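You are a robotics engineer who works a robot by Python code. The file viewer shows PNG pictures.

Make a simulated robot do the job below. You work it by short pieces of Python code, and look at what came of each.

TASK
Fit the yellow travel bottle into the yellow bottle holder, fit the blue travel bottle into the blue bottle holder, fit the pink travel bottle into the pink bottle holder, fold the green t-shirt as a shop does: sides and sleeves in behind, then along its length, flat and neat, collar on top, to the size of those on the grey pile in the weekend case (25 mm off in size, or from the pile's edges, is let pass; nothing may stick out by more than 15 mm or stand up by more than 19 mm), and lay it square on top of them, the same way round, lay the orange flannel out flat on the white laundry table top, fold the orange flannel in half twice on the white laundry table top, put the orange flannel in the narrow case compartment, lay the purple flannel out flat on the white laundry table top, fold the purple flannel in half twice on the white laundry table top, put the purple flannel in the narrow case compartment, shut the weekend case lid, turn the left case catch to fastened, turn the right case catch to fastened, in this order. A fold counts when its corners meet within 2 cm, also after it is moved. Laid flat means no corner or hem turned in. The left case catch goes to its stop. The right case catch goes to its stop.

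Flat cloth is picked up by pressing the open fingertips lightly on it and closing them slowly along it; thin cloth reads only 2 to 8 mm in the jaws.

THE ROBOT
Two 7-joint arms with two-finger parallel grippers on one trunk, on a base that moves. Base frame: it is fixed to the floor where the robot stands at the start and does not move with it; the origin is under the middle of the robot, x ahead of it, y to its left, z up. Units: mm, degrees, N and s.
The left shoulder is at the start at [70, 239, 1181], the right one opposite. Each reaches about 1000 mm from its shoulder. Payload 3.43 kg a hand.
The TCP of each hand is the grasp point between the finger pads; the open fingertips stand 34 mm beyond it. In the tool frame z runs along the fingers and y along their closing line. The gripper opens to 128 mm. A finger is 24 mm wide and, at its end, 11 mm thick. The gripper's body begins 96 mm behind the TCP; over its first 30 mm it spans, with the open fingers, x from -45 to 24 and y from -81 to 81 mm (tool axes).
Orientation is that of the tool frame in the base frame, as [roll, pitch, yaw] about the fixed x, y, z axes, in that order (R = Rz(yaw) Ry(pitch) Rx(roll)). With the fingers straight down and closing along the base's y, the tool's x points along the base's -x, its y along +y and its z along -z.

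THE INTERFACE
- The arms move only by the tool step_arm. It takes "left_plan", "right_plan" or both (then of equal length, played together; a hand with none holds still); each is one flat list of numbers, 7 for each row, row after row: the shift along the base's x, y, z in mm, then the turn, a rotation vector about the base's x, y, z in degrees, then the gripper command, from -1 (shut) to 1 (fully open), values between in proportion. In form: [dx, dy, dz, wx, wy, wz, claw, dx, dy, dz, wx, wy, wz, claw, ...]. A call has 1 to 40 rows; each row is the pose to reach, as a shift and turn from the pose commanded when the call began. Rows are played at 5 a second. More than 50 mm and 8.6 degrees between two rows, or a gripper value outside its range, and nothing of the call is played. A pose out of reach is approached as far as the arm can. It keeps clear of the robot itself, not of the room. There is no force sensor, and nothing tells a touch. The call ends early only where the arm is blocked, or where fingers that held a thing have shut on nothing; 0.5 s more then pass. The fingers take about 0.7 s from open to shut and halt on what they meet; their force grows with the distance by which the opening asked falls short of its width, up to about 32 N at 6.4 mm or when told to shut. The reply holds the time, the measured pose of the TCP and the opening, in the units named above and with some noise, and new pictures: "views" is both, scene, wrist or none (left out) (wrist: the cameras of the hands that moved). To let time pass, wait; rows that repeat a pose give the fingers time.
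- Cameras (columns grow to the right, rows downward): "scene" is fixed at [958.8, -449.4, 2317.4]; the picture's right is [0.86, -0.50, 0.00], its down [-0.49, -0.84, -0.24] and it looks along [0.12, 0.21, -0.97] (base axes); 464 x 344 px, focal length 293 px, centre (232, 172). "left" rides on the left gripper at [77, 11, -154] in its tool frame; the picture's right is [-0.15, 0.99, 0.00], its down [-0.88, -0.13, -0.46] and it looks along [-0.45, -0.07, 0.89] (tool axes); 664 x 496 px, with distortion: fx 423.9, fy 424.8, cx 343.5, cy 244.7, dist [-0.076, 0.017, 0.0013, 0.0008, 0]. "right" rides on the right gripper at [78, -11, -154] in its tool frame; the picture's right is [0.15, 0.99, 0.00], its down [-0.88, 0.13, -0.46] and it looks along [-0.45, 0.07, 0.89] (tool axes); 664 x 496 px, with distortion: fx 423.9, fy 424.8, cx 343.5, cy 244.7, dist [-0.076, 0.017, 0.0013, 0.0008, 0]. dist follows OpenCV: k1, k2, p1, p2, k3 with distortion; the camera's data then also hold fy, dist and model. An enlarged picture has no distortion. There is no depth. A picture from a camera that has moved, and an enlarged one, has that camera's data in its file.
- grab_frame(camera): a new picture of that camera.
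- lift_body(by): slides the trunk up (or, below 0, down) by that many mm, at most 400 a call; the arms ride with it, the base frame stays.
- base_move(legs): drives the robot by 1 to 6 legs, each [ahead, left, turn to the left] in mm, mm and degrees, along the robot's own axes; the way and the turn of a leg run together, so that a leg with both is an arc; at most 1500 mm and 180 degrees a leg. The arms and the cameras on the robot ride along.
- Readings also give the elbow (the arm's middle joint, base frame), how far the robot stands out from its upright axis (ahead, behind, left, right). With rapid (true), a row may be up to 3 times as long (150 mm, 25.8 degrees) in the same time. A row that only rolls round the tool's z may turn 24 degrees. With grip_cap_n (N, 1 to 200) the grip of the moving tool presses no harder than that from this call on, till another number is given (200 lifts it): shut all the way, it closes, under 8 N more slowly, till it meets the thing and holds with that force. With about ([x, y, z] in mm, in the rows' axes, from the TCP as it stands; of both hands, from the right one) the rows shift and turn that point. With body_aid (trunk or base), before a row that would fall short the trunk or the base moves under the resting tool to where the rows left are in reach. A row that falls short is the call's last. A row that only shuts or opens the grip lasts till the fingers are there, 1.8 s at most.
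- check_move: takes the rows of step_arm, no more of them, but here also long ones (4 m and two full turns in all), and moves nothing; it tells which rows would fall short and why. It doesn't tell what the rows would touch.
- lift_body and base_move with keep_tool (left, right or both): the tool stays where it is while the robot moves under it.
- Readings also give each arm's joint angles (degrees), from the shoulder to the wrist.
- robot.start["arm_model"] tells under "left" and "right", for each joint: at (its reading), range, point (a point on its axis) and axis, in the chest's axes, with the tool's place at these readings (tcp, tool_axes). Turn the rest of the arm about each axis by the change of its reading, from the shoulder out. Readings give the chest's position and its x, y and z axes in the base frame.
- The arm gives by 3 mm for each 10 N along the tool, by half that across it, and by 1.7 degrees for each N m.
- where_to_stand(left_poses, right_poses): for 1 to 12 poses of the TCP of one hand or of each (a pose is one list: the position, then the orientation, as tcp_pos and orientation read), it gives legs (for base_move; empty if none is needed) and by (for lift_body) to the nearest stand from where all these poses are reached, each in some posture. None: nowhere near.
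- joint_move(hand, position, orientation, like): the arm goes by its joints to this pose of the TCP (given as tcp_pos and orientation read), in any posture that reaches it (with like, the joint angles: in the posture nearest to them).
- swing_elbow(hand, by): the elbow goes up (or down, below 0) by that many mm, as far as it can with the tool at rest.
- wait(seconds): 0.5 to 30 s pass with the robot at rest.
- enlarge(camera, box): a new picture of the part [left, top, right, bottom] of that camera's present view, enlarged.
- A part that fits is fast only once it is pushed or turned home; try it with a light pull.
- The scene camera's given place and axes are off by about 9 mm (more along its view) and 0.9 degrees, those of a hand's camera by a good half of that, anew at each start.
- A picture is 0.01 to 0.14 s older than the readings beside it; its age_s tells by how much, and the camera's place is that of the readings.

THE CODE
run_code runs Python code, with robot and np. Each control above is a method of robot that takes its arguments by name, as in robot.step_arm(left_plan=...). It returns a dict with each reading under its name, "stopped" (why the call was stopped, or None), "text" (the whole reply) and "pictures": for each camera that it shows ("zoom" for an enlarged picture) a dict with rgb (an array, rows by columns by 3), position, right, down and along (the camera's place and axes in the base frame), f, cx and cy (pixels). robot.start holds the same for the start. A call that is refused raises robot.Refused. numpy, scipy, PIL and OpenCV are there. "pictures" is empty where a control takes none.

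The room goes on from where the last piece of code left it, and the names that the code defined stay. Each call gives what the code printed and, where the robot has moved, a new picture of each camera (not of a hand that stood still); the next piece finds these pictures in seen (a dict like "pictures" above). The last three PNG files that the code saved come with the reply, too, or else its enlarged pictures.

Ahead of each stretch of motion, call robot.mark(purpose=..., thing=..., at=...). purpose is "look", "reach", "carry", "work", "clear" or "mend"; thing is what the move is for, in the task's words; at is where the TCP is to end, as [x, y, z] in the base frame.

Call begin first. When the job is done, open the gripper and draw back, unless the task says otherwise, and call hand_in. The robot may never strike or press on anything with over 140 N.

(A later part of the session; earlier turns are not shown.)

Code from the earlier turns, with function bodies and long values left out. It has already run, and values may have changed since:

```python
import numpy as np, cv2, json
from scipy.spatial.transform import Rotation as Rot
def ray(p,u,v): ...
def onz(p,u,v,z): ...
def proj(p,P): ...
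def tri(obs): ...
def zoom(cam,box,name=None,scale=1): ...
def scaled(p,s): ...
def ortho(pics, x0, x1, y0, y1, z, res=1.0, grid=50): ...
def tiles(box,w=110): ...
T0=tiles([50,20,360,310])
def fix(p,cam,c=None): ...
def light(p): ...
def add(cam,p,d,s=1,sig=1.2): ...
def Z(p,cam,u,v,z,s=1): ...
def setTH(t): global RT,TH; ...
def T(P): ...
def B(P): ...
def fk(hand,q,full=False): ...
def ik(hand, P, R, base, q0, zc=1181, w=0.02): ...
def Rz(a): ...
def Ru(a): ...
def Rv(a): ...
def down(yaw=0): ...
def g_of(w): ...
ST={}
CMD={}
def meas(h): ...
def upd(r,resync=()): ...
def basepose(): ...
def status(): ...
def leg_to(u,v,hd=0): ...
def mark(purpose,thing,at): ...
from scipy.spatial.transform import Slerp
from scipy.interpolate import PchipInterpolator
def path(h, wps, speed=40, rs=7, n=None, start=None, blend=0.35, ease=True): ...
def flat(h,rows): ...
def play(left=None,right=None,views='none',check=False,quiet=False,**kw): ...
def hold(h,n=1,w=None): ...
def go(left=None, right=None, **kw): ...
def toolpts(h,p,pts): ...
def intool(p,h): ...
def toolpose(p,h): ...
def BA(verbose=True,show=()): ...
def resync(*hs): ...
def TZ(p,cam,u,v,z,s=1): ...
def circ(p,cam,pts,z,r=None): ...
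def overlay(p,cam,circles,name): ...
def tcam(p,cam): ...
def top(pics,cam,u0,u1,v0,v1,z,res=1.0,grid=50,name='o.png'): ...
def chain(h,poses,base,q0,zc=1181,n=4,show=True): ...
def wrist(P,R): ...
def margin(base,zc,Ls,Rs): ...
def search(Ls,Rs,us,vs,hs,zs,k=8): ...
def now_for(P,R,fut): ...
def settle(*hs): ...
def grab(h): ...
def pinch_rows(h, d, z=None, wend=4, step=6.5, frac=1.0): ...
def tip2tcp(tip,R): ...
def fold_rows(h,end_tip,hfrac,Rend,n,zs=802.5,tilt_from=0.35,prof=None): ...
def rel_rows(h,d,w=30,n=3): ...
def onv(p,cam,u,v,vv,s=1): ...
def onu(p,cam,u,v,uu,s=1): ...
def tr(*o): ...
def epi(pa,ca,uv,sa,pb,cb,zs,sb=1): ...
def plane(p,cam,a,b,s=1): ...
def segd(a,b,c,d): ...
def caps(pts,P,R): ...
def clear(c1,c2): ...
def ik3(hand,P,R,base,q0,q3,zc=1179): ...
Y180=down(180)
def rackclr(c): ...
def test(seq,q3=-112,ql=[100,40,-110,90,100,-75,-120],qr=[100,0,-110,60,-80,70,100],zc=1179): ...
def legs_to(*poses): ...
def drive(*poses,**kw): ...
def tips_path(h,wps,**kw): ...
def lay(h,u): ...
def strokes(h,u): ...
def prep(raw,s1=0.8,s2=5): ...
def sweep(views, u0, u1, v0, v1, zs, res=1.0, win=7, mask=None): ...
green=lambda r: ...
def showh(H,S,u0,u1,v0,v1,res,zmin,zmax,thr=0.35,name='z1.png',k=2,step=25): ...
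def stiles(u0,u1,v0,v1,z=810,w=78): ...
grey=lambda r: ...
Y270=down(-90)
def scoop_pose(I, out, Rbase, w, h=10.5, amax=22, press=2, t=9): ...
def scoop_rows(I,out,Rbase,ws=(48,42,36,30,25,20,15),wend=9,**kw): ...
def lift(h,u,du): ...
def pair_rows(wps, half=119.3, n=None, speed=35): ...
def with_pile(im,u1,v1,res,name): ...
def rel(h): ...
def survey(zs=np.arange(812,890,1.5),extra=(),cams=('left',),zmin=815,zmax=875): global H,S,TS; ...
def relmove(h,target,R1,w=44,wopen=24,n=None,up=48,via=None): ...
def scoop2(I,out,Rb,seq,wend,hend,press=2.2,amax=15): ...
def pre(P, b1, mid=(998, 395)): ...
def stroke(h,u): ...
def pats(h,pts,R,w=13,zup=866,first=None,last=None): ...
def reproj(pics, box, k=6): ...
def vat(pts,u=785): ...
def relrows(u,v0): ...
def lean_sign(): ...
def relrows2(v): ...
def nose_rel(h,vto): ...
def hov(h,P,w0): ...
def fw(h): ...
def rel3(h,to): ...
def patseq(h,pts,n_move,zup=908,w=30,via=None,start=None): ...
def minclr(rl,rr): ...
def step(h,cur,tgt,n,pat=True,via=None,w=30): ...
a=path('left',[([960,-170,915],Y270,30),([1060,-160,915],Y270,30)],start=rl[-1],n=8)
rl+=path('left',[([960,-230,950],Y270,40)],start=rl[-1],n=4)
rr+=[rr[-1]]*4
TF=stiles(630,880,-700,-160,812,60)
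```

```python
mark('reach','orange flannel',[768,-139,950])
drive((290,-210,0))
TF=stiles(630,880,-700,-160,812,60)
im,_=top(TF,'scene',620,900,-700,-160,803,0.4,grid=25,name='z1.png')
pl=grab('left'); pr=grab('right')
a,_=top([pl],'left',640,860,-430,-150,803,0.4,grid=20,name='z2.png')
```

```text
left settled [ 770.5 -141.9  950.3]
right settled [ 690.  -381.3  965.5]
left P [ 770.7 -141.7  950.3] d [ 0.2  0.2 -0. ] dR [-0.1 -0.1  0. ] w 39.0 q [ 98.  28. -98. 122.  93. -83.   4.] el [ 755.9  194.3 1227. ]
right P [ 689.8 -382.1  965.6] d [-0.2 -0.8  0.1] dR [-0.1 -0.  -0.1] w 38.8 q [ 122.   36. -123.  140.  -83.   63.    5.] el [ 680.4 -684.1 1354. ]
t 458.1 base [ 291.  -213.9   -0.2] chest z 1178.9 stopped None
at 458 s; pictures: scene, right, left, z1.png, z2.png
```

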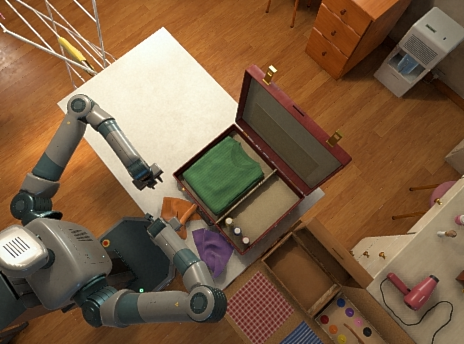

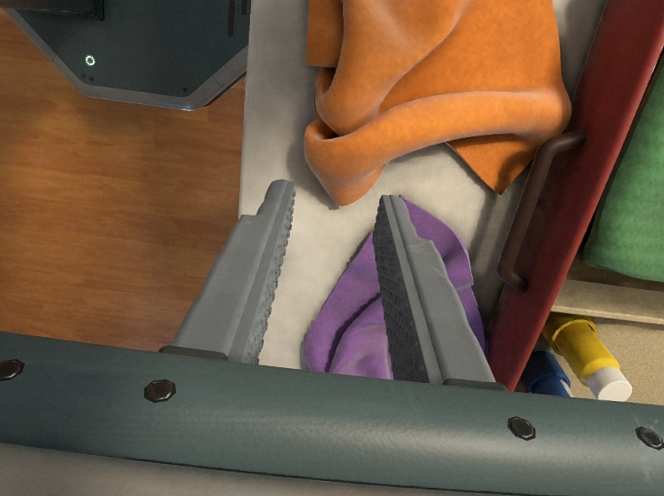

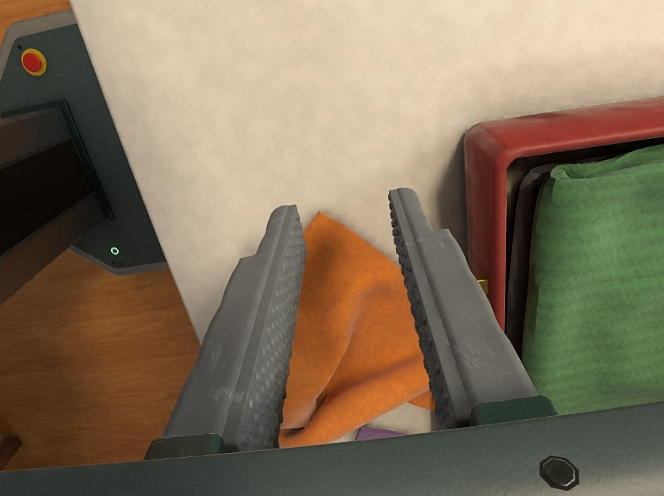

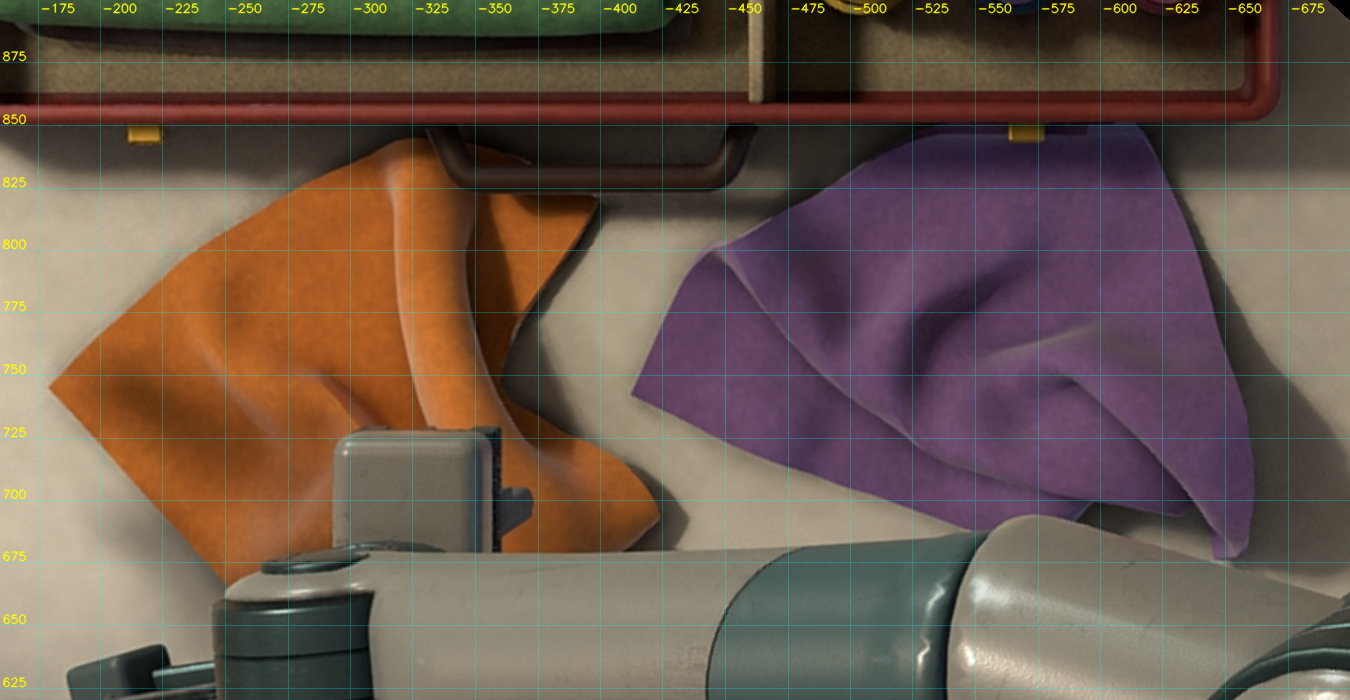

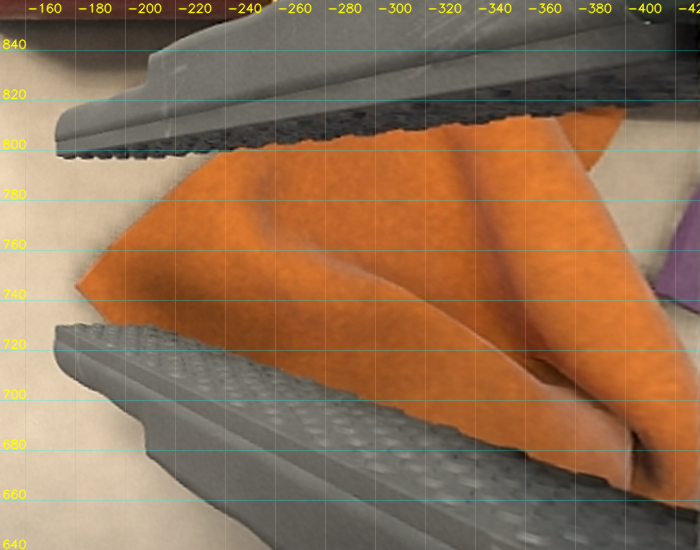

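```python
import inspect
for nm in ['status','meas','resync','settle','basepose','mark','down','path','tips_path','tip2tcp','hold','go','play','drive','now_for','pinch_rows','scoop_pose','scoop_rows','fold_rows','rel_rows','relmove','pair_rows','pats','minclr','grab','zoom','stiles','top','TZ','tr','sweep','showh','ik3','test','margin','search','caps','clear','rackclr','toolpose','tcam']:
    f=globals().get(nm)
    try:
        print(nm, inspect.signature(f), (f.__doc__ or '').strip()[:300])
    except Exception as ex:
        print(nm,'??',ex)
status()
```

```text
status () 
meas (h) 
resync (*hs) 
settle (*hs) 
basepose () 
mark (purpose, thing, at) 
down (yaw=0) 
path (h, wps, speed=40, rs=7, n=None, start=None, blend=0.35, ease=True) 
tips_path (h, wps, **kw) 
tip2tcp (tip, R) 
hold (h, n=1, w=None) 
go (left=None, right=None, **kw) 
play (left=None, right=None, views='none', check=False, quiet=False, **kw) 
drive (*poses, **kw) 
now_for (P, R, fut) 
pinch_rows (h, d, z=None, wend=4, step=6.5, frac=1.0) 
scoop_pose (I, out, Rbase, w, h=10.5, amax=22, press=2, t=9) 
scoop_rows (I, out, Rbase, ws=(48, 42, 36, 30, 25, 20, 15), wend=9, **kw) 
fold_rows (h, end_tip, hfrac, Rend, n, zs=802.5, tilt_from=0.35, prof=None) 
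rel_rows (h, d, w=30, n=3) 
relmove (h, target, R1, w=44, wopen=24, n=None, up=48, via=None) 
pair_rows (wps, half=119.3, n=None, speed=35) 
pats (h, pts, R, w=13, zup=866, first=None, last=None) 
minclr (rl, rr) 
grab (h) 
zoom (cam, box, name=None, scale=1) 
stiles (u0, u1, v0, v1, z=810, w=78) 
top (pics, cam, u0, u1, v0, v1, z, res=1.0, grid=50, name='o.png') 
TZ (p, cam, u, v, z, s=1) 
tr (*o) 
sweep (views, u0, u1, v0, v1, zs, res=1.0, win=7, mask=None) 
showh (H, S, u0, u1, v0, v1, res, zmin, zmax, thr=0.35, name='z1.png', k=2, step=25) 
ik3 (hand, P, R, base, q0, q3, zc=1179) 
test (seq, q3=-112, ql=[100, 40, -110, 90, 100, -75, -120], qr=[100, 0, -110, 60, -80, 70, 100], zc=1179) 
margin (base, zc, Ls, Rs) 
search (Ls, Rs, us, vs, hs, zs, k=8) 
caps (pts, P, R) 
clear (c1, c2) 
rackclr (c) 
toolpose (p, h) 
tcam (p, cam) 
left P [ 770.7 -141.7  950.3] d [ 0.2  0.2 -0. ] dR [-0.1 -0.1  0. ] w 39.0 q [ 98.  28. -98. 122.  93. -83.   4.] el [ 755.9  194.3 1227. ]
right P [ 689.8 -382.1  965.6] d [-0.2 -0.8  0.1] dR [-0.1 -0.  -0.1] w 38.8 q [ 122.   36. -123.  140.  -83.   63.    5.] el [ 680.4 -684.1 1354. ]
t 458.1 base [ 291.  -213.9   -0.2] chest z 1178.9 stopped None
at 458 s; pictures: none, as the robot has not moved
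```

```python
pl=grab('left'); pr=grab('right'); ps=grab('scene')
from PIL import Image
Image.fromarray(pl['rgb']).save('z1.png'); Image.fromarray(pr['rgb']).save('z2.png')
Image.fromarray(ps['rgb']).resize((928,688),Image.LANCZOS).save('z3.png')
```

```text
at 458 s; pictures: z1.png, z2.png, z3.png
```

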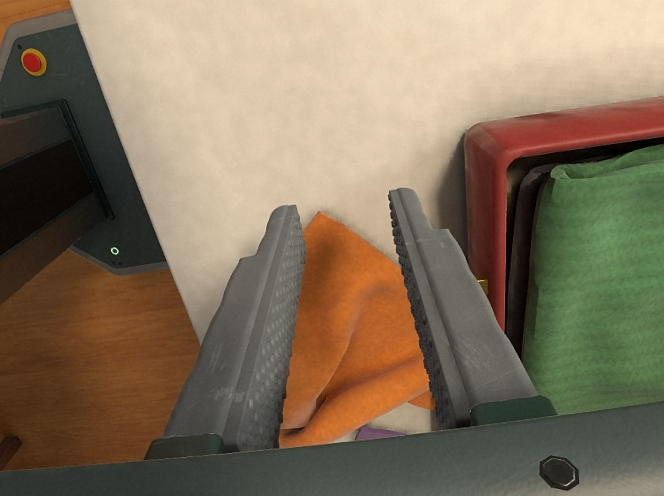

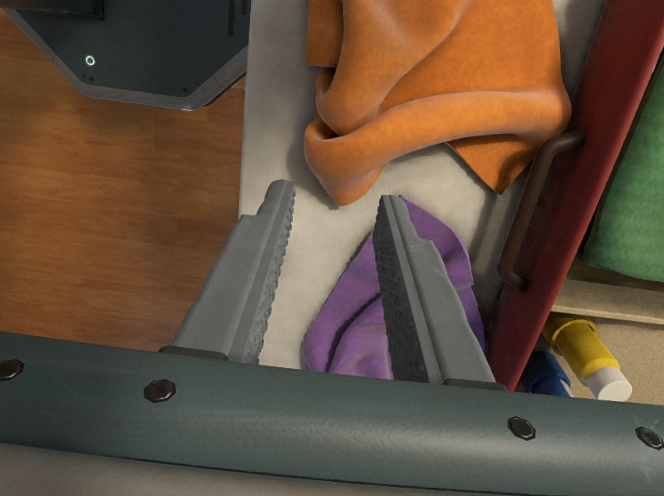

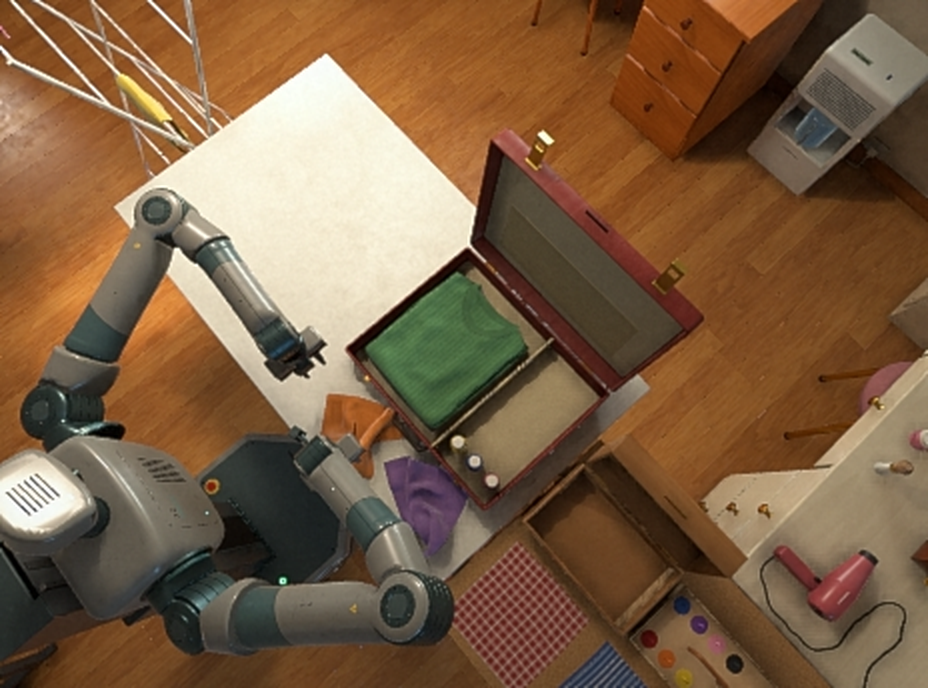

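```python
TS=stiles(620,880,-680,-140,810)
top(TS,'scene',600,900,-700,-120,805,0.6,name='z1.png')
top([pl],'left',600,900,-480,-120,803,0.5,name='z2.png')
top([pr],'right',600,900,-560,-200,803,0.5,name='z3.png')
```

```text
at 458 s; pictures: z1.png, z2.png, z3.png
```

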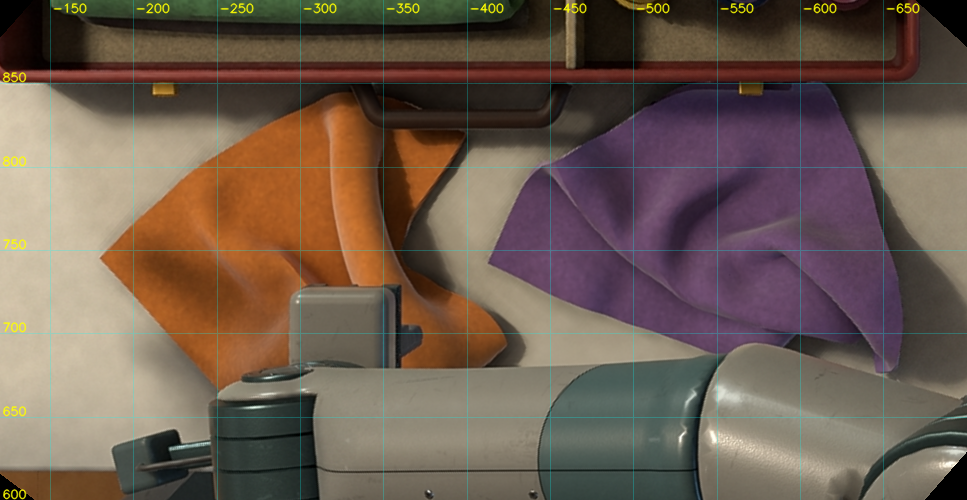

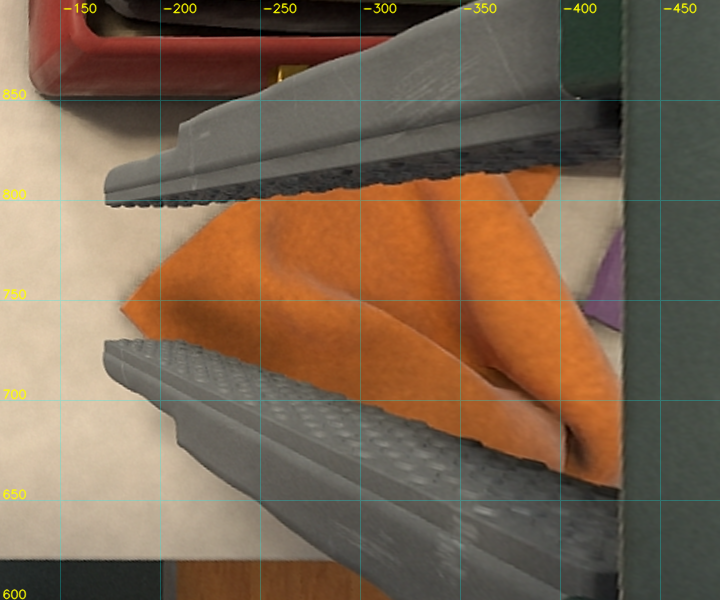

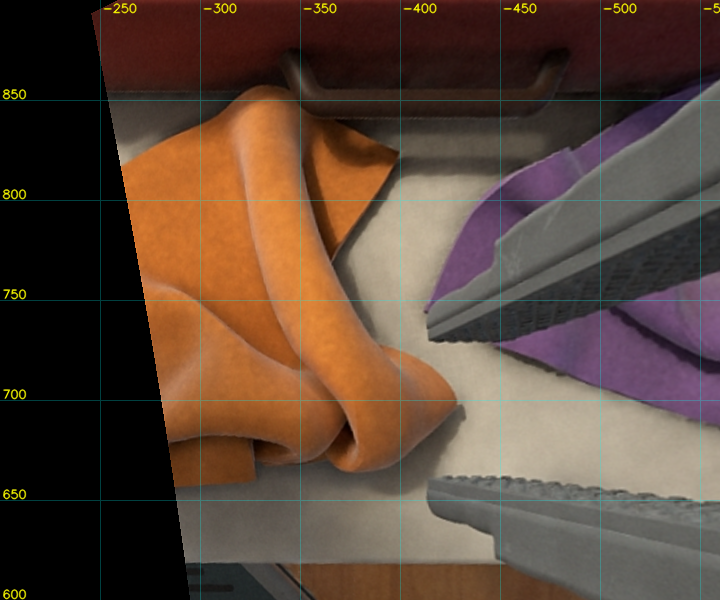

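```python
top(T0,'scene',620,880,-460,-150,805,0.35,name='z1.png')
z=zoom('right',[290,0,590,224],'z2.png',1.3)
z=zoom('left',[260,190,460,450],'z3.png',1.3)
```

```text
at 458 s; pictures: z1.png, z2.png, z3.png
```

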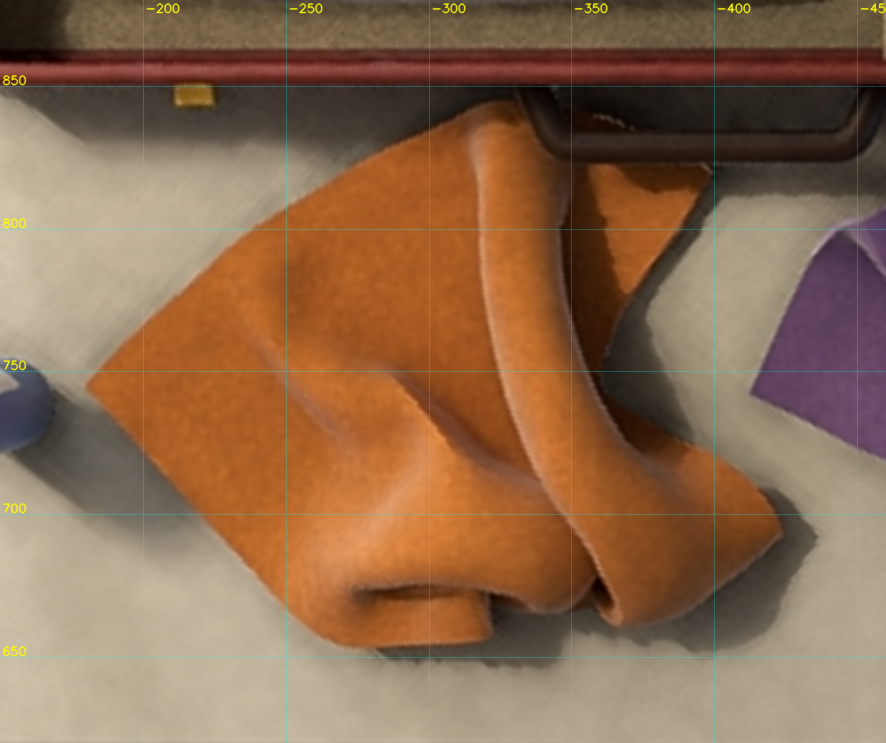

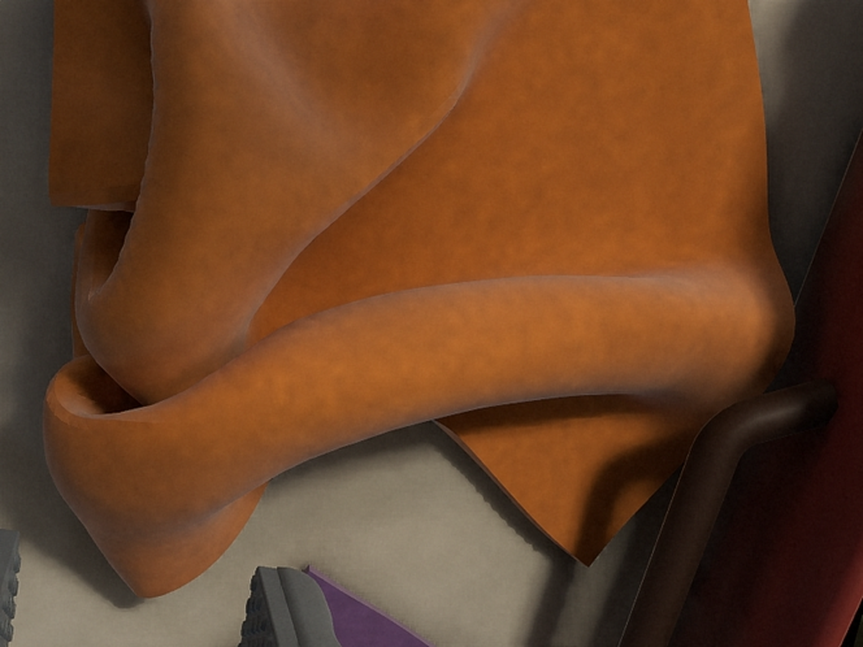

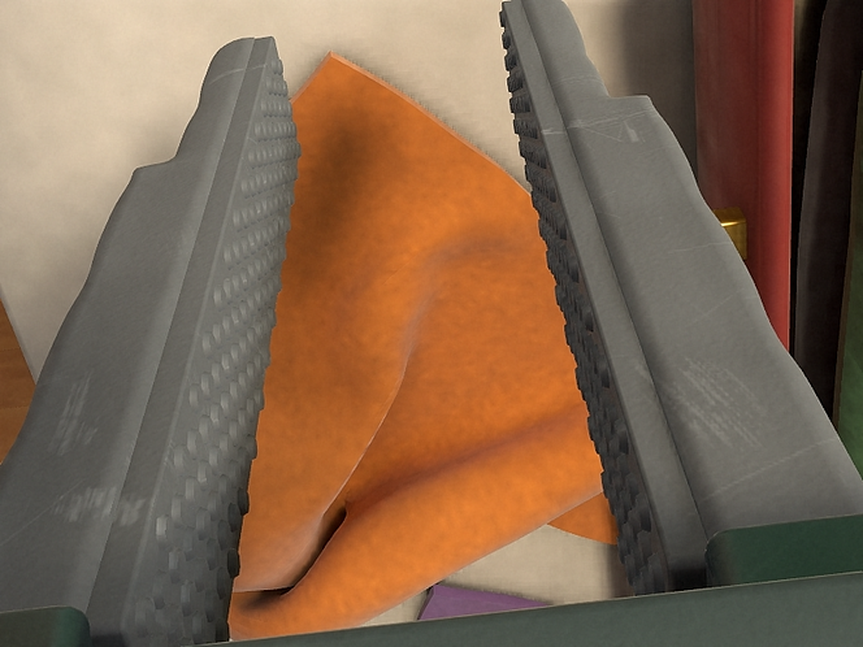

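```python
Ac=np.array([746.,-180.5]); eAB=np.array([0.67,-0.74]); eAB/=np.linalg.norm(eAB); outA=np.array([-eAB[1],eAB[0],0.])
IA=np.r_[Ac+15*eAB-29*outA[:2],803.]
yawA=np.degrees(np.arctan2(outA[1],outA[0]))-90; RA=down(yawA); print(IA,outA,yawA,RA[:,1],RA[:,0])
P0,R0=scoop_pose(IA,outA,RA,46,h=3,press=2.2)
rl=path('left',[(P0+[0,0,22],R0,46),(P0,R0,46)],speed=[30,9])
b=basepose(); print(len(rl),minclr(rl,hold('right',len(rl))))
rs_=scoop_rows(IA,outA,RA,ws=(41,36,31,26,21,15),wend=4,h=3,press=2.2,amax=12)
for r in rs_: print(np.round(r[0],1),r[2])
```

```text
[ 734.6 -211.1  803. ] [0.7 0.7 0. ] -47.84213788365566 [0.7 0.7 0. ] [-0.7  0.7  0. ]
11 [99, 78, 63, 61, 67, 70]
[ 751.3 -196.   833.5] 41.0
[ 749.6 -197.5  833.5] 36.0
[ 747.9 -199.   833.5] 31.0
[ 746.3 -200.4  833.6] 26.0
[ 744.8 -201.8  833.6] 21.0
[ 743.2 -203.2  833.6] 15.0
[ 741.3 -205.   833.6] 0.0
[ 741.3 -205.   833.6] 0.0
[ 741.3 -205.   833.6] 0.0
at 458 s; pictures: none, as the robot has not moved
```

```python
mark('reach','orange flannel',P0)
go(left=rl)
p1=grab('left')
go(left=rs_)
p2=grab('left')
z=zoom('left',[240,120,480,300],'z1.png',1.2)
Image.fromarray(p1['rgb']).save('z2.png')
```

```text
left P [ 753.9 -194.7  835.8] d [ 0.9 -0.3  2.3] dR [-0.   0.1  0.2] w 44.8 q [  86.   21. -103.  117.   82.  -76.   50.] el [ 775.5  145.  1143. ]
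right P [ 690.3 -382.6  965.1] d [ 0.3 -1.3 -0.4] dR [-0.1  0.1 -0.1] w 38.8 q [ 122.   36. -123.  140.  -82.   63.    5.] el [ 679.3 -684.9 1352. ]
t 460.7 base [ 291.  -213.9   -0.2] chest z 1175.3 stopped None
left P [ 744.  -203.8  836. ] d [2.7 1.2 2.4] dR [ 0.3 -0.7  0.3] w 4.4 q [  84.   23. -100.  116.   87.  -73.   45.] el [ 768.3  161.6 1127. ]
right P [ 690.7 -382.3  965.1] d [ 0.6 -1.1 -0.4] dR [-0.1  0.1 -0.1] w 38.8 q [ 122.   36. -123.  140.  -82.   63.    5.] el [ 679.3 -684.9 1352. ]
t 462.6 base [ 291.1 -214.    -0.2] chest z 1175.2 stopped None
at 463 s; pictures: scene, left, z1.png, z2.png
```

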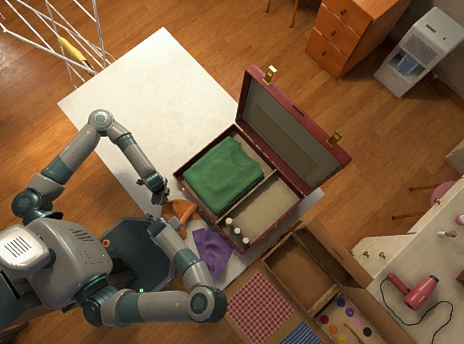

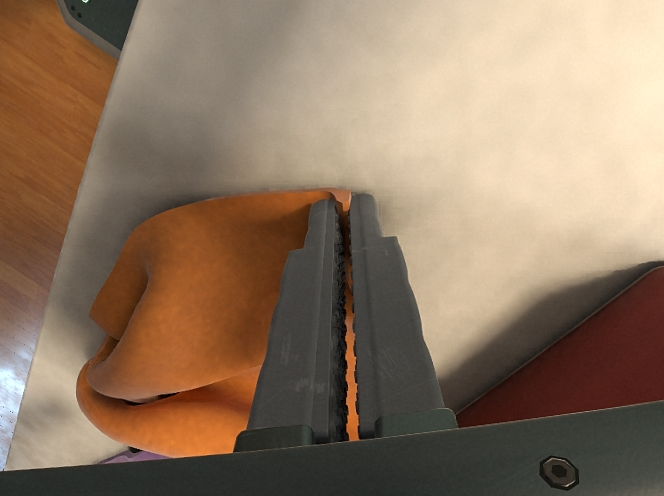

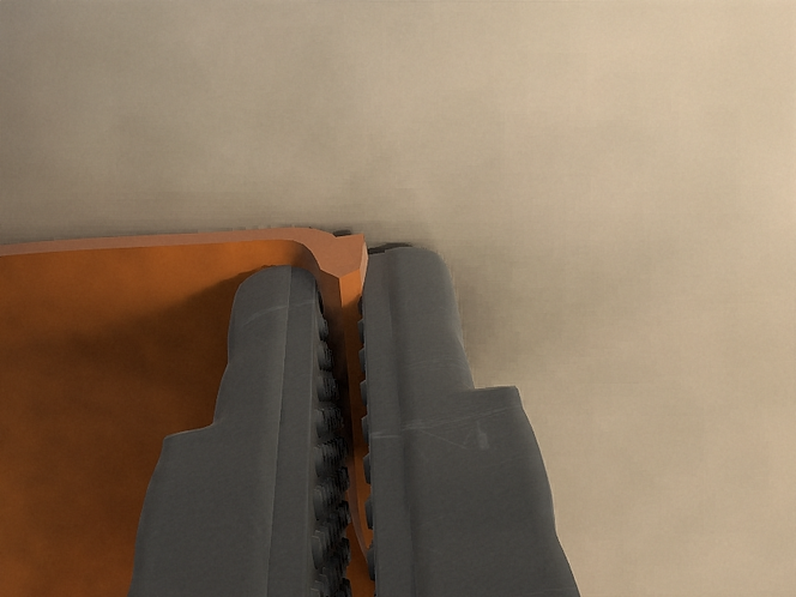

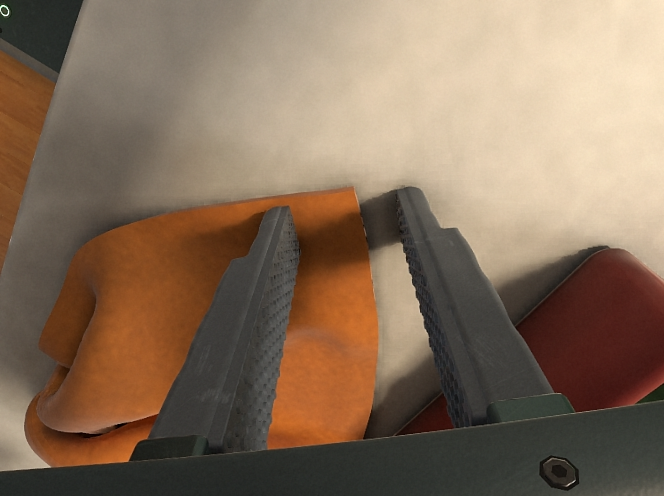

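```python
Pl=np.array(CMD['left'][0])
tgt=Pl+[-25,135,26]
mark('carry','orange flannel',tgt+[19,264,0])
rl=path('left',[(Pl+[-3,10,14],None,0),(tgt,down(-62),0)],speed=[12,26])
go(left=rl)
drive((310,50,0))
pl=grab('left'); pr=grab('right')
TS=stiles(620,960,-200,260,810)
top(TS,'scene',600,980,-220,280,803,0.6,name='z1.png')
```

```text
left P [717.3 -69.4 859.3] d [ 1.   0.6 -0.3] dR [ 0.  -0.   0.3] w 4.2 q [  90.   38. -106.  134.   79.  -79.   36.] el [ 723.1  261.1 1168. ]
right P [ 690.8 -382.2  965.2] d [ 0.8 -0.9 -0.3] dR [-0.1  0.1 -0.1] w 38.8 q [ 122.   36. -123.  140.  -83.   63.    5.] el [ 680.4 -684.1 1353. ]
t 464.7 base [ 291.  -213.9   -0.2] chest z 1178.4 stopped None
left settled [735.1 195.5 859.5]
right settled [ 710.7 -115.8  965.1]
left P [735.3 195.9 859.4] d [ 0.2  0.4 -0.1] dR [ 0.  -0.1  0.1] w 4.2 q [  90.   38. -106.  134.   79.  -79.   36.] el [ 740.7  525.1 1169. ]
right P [ 710.4 -116.4  965.3] d [-0.3 -0.6  0.2] dR [-0. -0.  0.] w 38.8 q [ 122.   36. -123.  140.  -83.   63.    5.] el [ 701.4 -418.6 1353. ]
t 467.1 base [310.9  49.3   0.3] chest z 1178.4 stopped None
at 467 s; pictures: scene, right, left, z1.png
```

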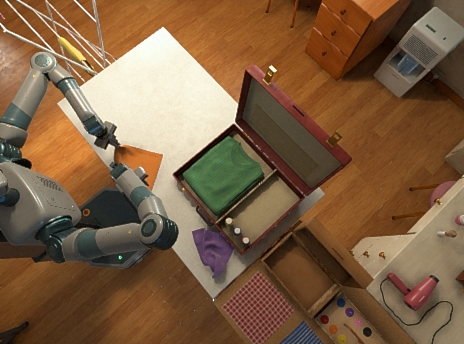

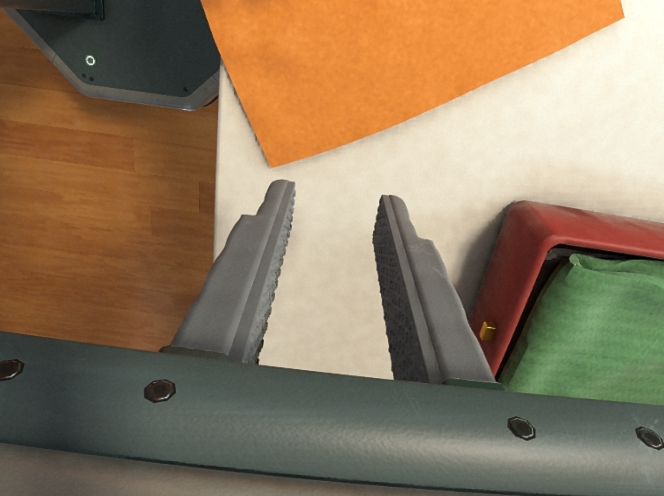

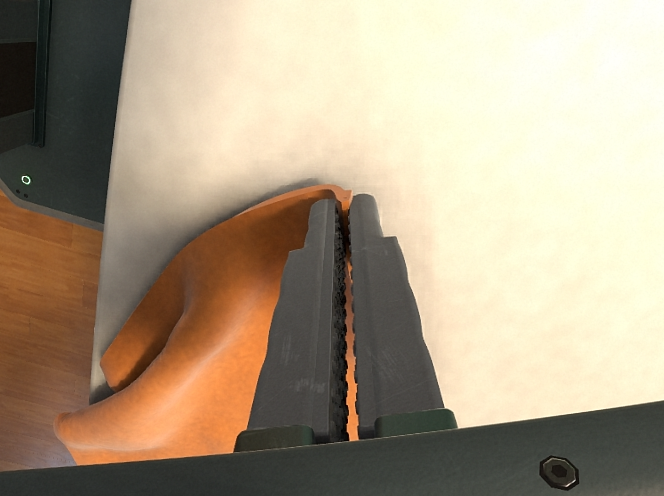

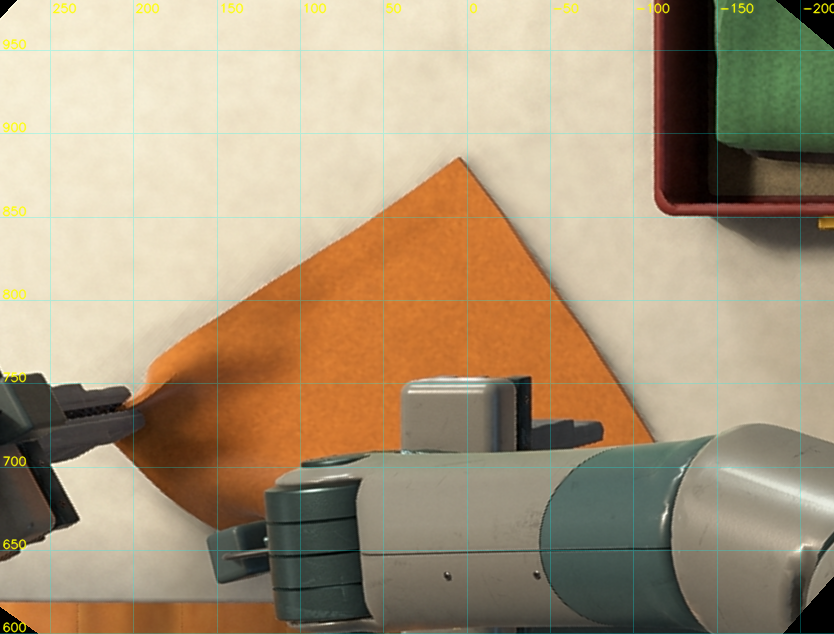

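```python
Bc=TZ(pr,'right',624,16,803); Cc=TZ(pr,'right',271,167,803); print(Bc,Cc,np.linalg.norm(Bc-Cc))
top([pr],'right',600,920,-180,120,803,0.5,name='z1.png')
z=zoom('left',[30,170,380,470],'z2.png',1.3)
ps=grab('scene'); z=zoom('scene',[90,120,180,200],'z3.png',1.6)
```

```text
[890.   6. 803.] [ 662.4 -139.5  803. ] 270.10951351735474
at 467 s; pictures: z1.png, z2.png, z3.png
```

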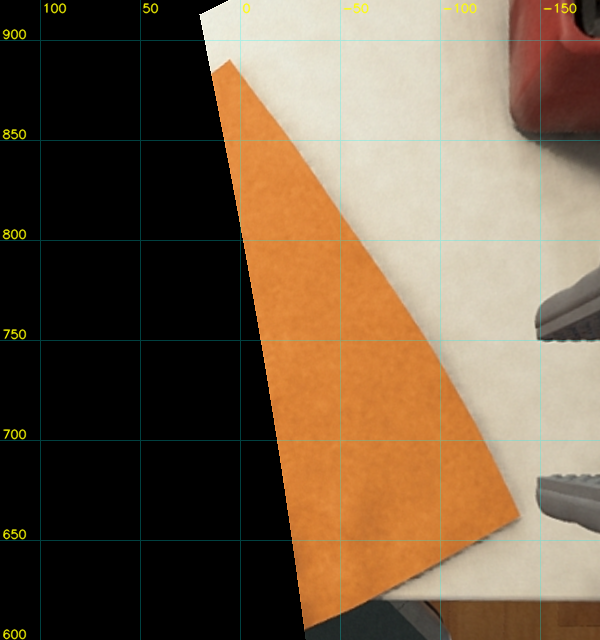

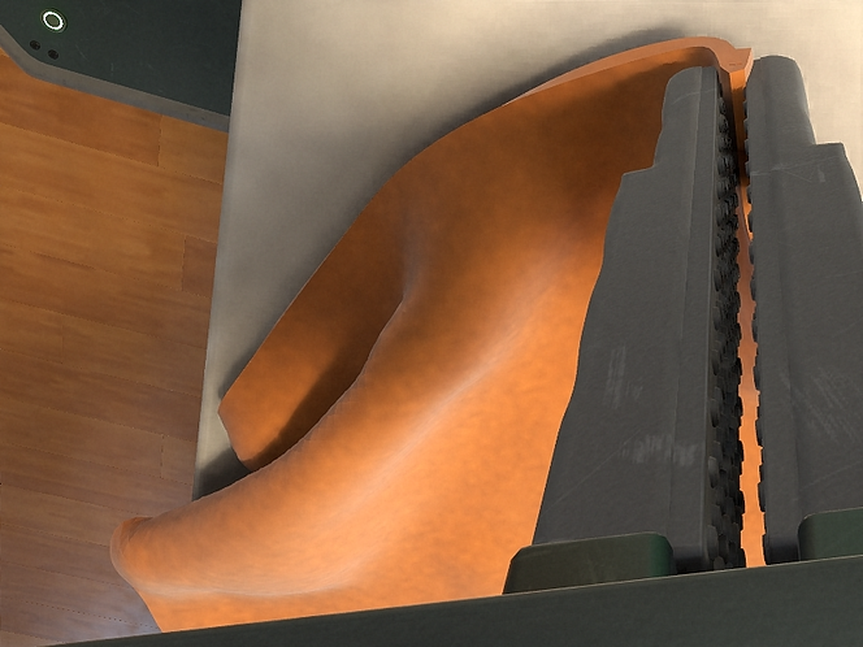

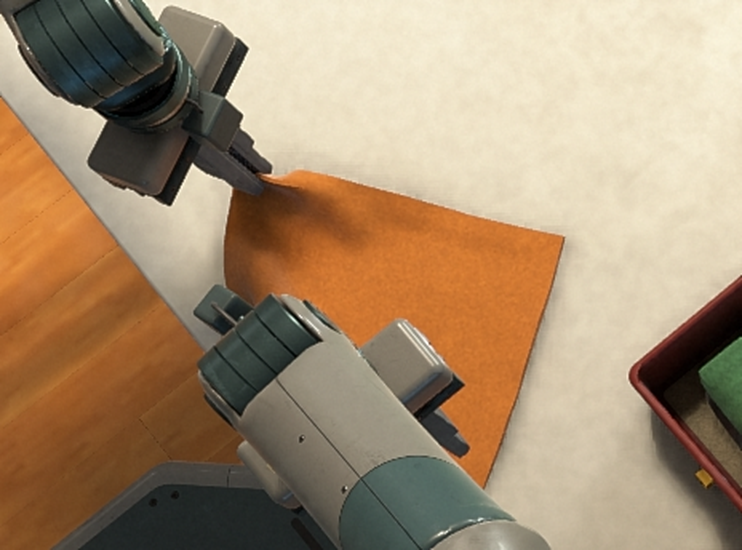

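```python
def corner_scoop(Cn,e,side,along=15,inn=29,z=803.):
    # Cn corner, e unit vector along the gripped edge (from the corner inward); side=+1: out is e turned left
    e=np.array(e,float); e/=np.linalg.norm(e); out=side*np.array([-e[1],e[0],0.])
    return np.r_[np.array(Cn[:2],float)+along*e-inn*out[:2],z],out
IB,outB=corner_scoop([887,5.5],[-0.547,0.837],-1); yawB=np.degrees(np.arctan2(outB[1],outB[0]))-90; RB=down(yawB); print(IB,outB,yawB)
P0,R0=scoop_pose(IB,outB,RB,46,h=3,press=2.2)
rr=path('right',[(P0+[-4,-4,40],R0,46)],speed=36)
b=basepose(); print(minclr(hold('left',len(rr)),rr))
mark('reach','orange flannel',P0)
go(right=rr)
pr=grab('right')
top([pr],'right',820,940,-50,90,803,0.2,grid=10,name='z1.png')
```

```text
[854.5   2.2 803. ] [ 0.8  0.5 -0. ] -56.83440068888328
[149, 111, 86, 75]
left P [735.2 195.7 859.5] d [0.1 0.2 0. ] dR [ 0.  -0.1  0.1] w 4.2 q [  90.   38. -106.  134.   79.  -79.   36.] el [ 740.7  525.1 1169. ]
right P [870.6  11.2 873.3] d [-0.7 -0.6 -0.2] dR [-0.3  0.3 -0.1] w 44.6 q [ 103.   15. -119.  101.  -79.   65.  -44.] el [ 795.3 -273.9 1261. ]
t 469.1 base [310.9  49.3   0.2] chest z 1178.4 stopped None
at 469 s; pictures: scene, right, z1.png
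```

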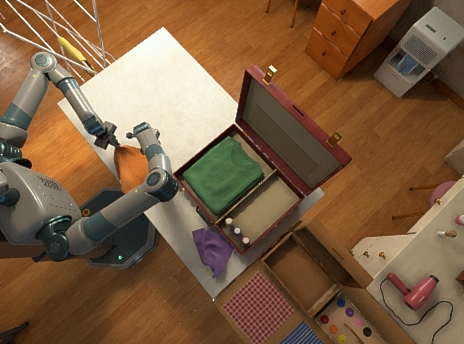

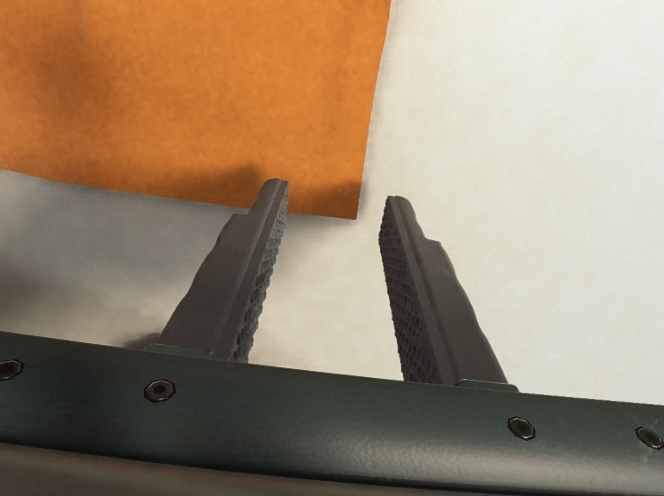

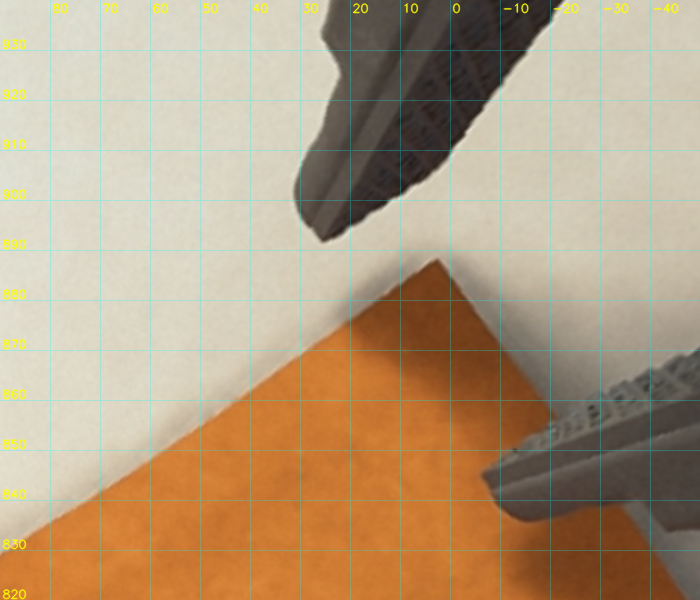

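```python
IB,outB=corner_scoop([888,2.5],[-0.565,0.825],-1,along=16); yawB=np.degrees(np.arctan2(outB[1],outB[0]))-90; RB=down(yawB)
P0,R0=scoop_pose(IB,outB,RB,46,h=3,press=2.2)
rr=path('right',[(P0+[0,0,12],R0,46),(P0,R0,46)],speed=[16,7])
rr+=scoop_rows(IB,outB,RB,ws=(41,36,31,26,21,15),wend=4,h=3,press=2.2,amax=12)
go(right=rr)
z=zoom('right',[220,110,460,290],'z1.png',1.2)
```

```text
left P [735.4 196.  859.3] d [ 0.2  0.5 -0.2] dR [-0.  -0.   0.1] w 4.2 q [  90.   38. -106.  134.   78.  -79.   36.] el [ 740.7  525.1 1169. ]
right P [863.4   5.  836.1] d [0.9 0.6 2.5] dR [ 0.1 -0.4 -0.1] w 5.7 q [  99.   12. -121.   94.  -74.   69.  -50.] el [ 804.2 -252.2 1230. ]
t 471.9 base [310.9  49.3   0.3] chest z 1178.9 stopped None
at 472 s; pictures: scene, right, z1.png
```

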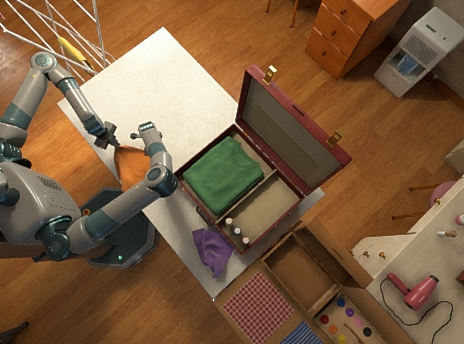

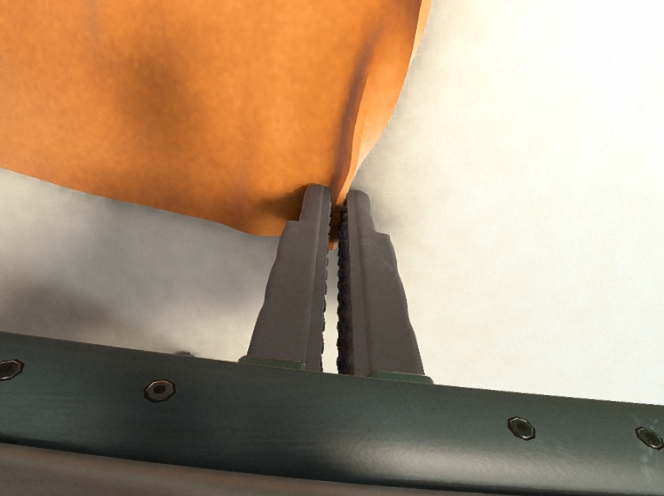

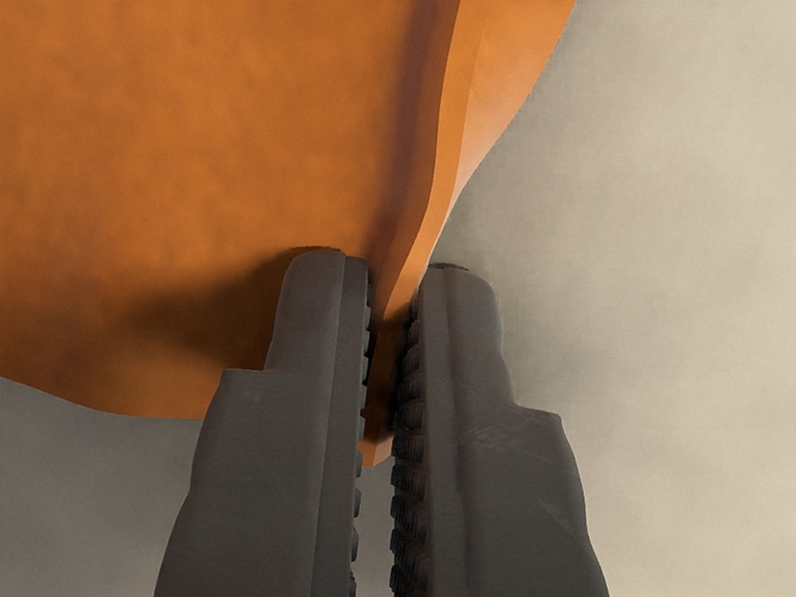

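```python
def pairpose(mid,ang,lean,half):
    R=Rz(ang)@Ru(-lean)@Y180; d=Rz(ang)@[half,0,0]; mid=np.array(mid,float)
    return (tip2tcp(mid+d,R),R,0.),(tip2tcp(mid-d,R),R,0.)
def pair_path(wps,half,speed=36,n=None,starts=None):
    W=[pairpose(w[0],w[1],w[2],w[3] if len(w)>3 else half) for w in wps]
    st=starts or [CMD['left'],CMD['right']]
    P=np.array([[st[0][0],st[1][0]]]+[[w[0][0],w[1][0]] for w in W],float)
    RR=[Rot.from_matrix([st[k][1]]+[w[k][1] for w in W]) for k in (0,1)]
    sp=np.broadcast_to(speed,len(W))
    L=[max(np.linalg.norm(P[i+1]-P[i],axis=1).max()/sp[i],max(np.degrees((RR[k][i+1]*RR[k][i].inv()).magnitude()) for k in (0,1))/6,0.3) for i in range(len(W))]
    t=np.r_[0,np.cumsum(L)]; N=n or int(np.ceil(t[-1]+2.5)); x=np.arange(1,N+1)/N; e=min(0.3,2.5/N); v=1/(1-e)
    x=np.clip(np.where(x<e,v*x*x/(2*e),np.where(x>1-e,1-v*(1-x)**2/(2*e),v*(x-e/2))),0,1)*t[-1]
    mid=PchipInterpolator(t,P.mean(1))(x); D=P[:,0]-P[:,1]
    pol=np.stack([np.linalg.norm(D[:,:2],axis=1),np.unwrap(np.arctan2(D[:,1],D[:,0])),D[:,2]],1); pk=PchipInterpolator(t,pol)(x)
    Dk=np.stack([pk[:,0]*np.cos(pk[:,1]),pk[:,0]*np.sin(pk[:,1]),pk[:,2]],1)/2
    Rk=[Slerp(t,RR[k])(x).as_matrix() for k in (0,1)]
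    return [(mid[i]+Dk[i],Rk[0][i],0.) for i in range(N)],[(mid[i]-Dk[i],Rk[1][i],0.) for i in range(N)]
rl,rr=pair_path([((790,96,870),118,-5),((755,80,980),100,-5),((735,70,1066),90,0)],115,speed=[22,30,30])
b=basepose(); print(len(rl),minclr(rl,rr))
print([round(float(np.linalg.norm((a[0]+34*a[1][:,2])-(c[0]+34*c[1][:,2])))) for a,c in zip(rl,rr)])
play(left=rl,right=rr,check=True)
test([(b,l[0],l[1],r[0],r[1]) for l,r in list(zip(rl,rr))[::3]+[(rl[-1],rr[-1]),pairpose((985,70,804),90,-20,115)]],q3=-106,ql=list(ST['left_joint angles']),qr=list(ST['right_joint angles']))
```

```text
14 [77, 75, 75, 75, 75, 75, 75]
[231, 231, 230, 230, 230, 230, 230, 230, 230, 230, 230, 230, 230, 230]
14 rows; every row is in reach
   [  90.   37. -106.  133.   79.  -78.   34.] 0 [ 739.  526. 1171.] | [  92.   16. -110.   94.  -81.   79.  -48.] 0 [ 804. -273. 1181.] clr 77 rack 104
   [  95.   39. -106.  131.   88.  -76.   29.] 0 [ 732.  535. 1201.] | [  98.   19. -110.  103.  -81.   76.  -39.] 0 [ 795. -300. 1229.] clr 75 rack 95
   [ 104.   39. -106.  131.   99.  -76.   18.] 0 [ 724.  534. 1260.] | [ 107.   23. -110.  112.  -75.   74.  -26.] 0 [ 775. -329. 1287.] clr 75 rack 96
   [ 116.   37. -106.  129.  110.  -77.    5.] 0 [ 708.  524. 1329.] | [ 118.   27. -110.  121.  -67.   73.  -12.] 0 [ 737. -355. 1357.] clr 75 rack 106
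   [ 126.   35. -106.  128.  117.  -78.   -4.] 0 [ 681.  514. 1388.] | [ 129.   29. -110.  126.  -60.   72.   -4.] 0 [ 692. -367. 1420.] clr 75 rack 116
   [ 127.   35. -106.  128.  118.  -78.   -5.] 0 [ 679.  514. 1393.] | [ 130.   29. -110.  126.  -60.   72.   -3.] 0 [ 687. -368. 1425.] clr 75 rack 116
   [  86.   14. -106.   53.  110.  -90.  -53.] 0 [ 802.  362. 1144.] | [  87.   10. -110.   51.  -66.   88.  -52.] 0 [ 810. -229. 1151.] clr 75 rack 268
at 472 s; pictures: scene
```

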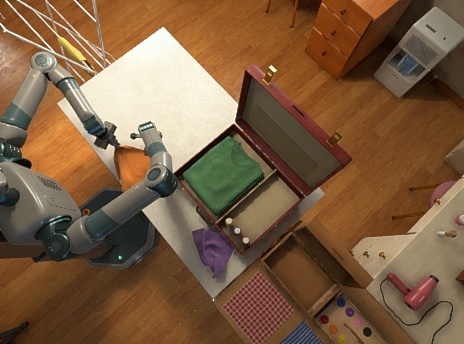

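```python
mark('work','orange flannel',rl[-1][0])
go(left=rl,right=rr)
z=zoom('scene',[70,110,190,210],'z1.png',1.6)
```

```text
left P [ 735.9  184.7 1099.7] d [ 0.9 -0.3 -0.3] dR [ 0.1  0.1 -0. ] w 4.2 q [112.  37. -87. 129. 114. -92.   3.] el [ 716.7  521.2 1315. ]
right P [ 734.8  -45.9 1099.8] d [-0.2 -0.9 -0.2] dR [ 0.   0.1 -0. ] w 5.5 q [ 132.   28. -111.  127.  -59.   71.   -4.] el [ 680.1 -367.1 1432. ]
t 475.5 base [310.9  49.3   0.2] chest z 1178.4 stopped None
at 476 s; pictures: scene, right, left, z1.png
```

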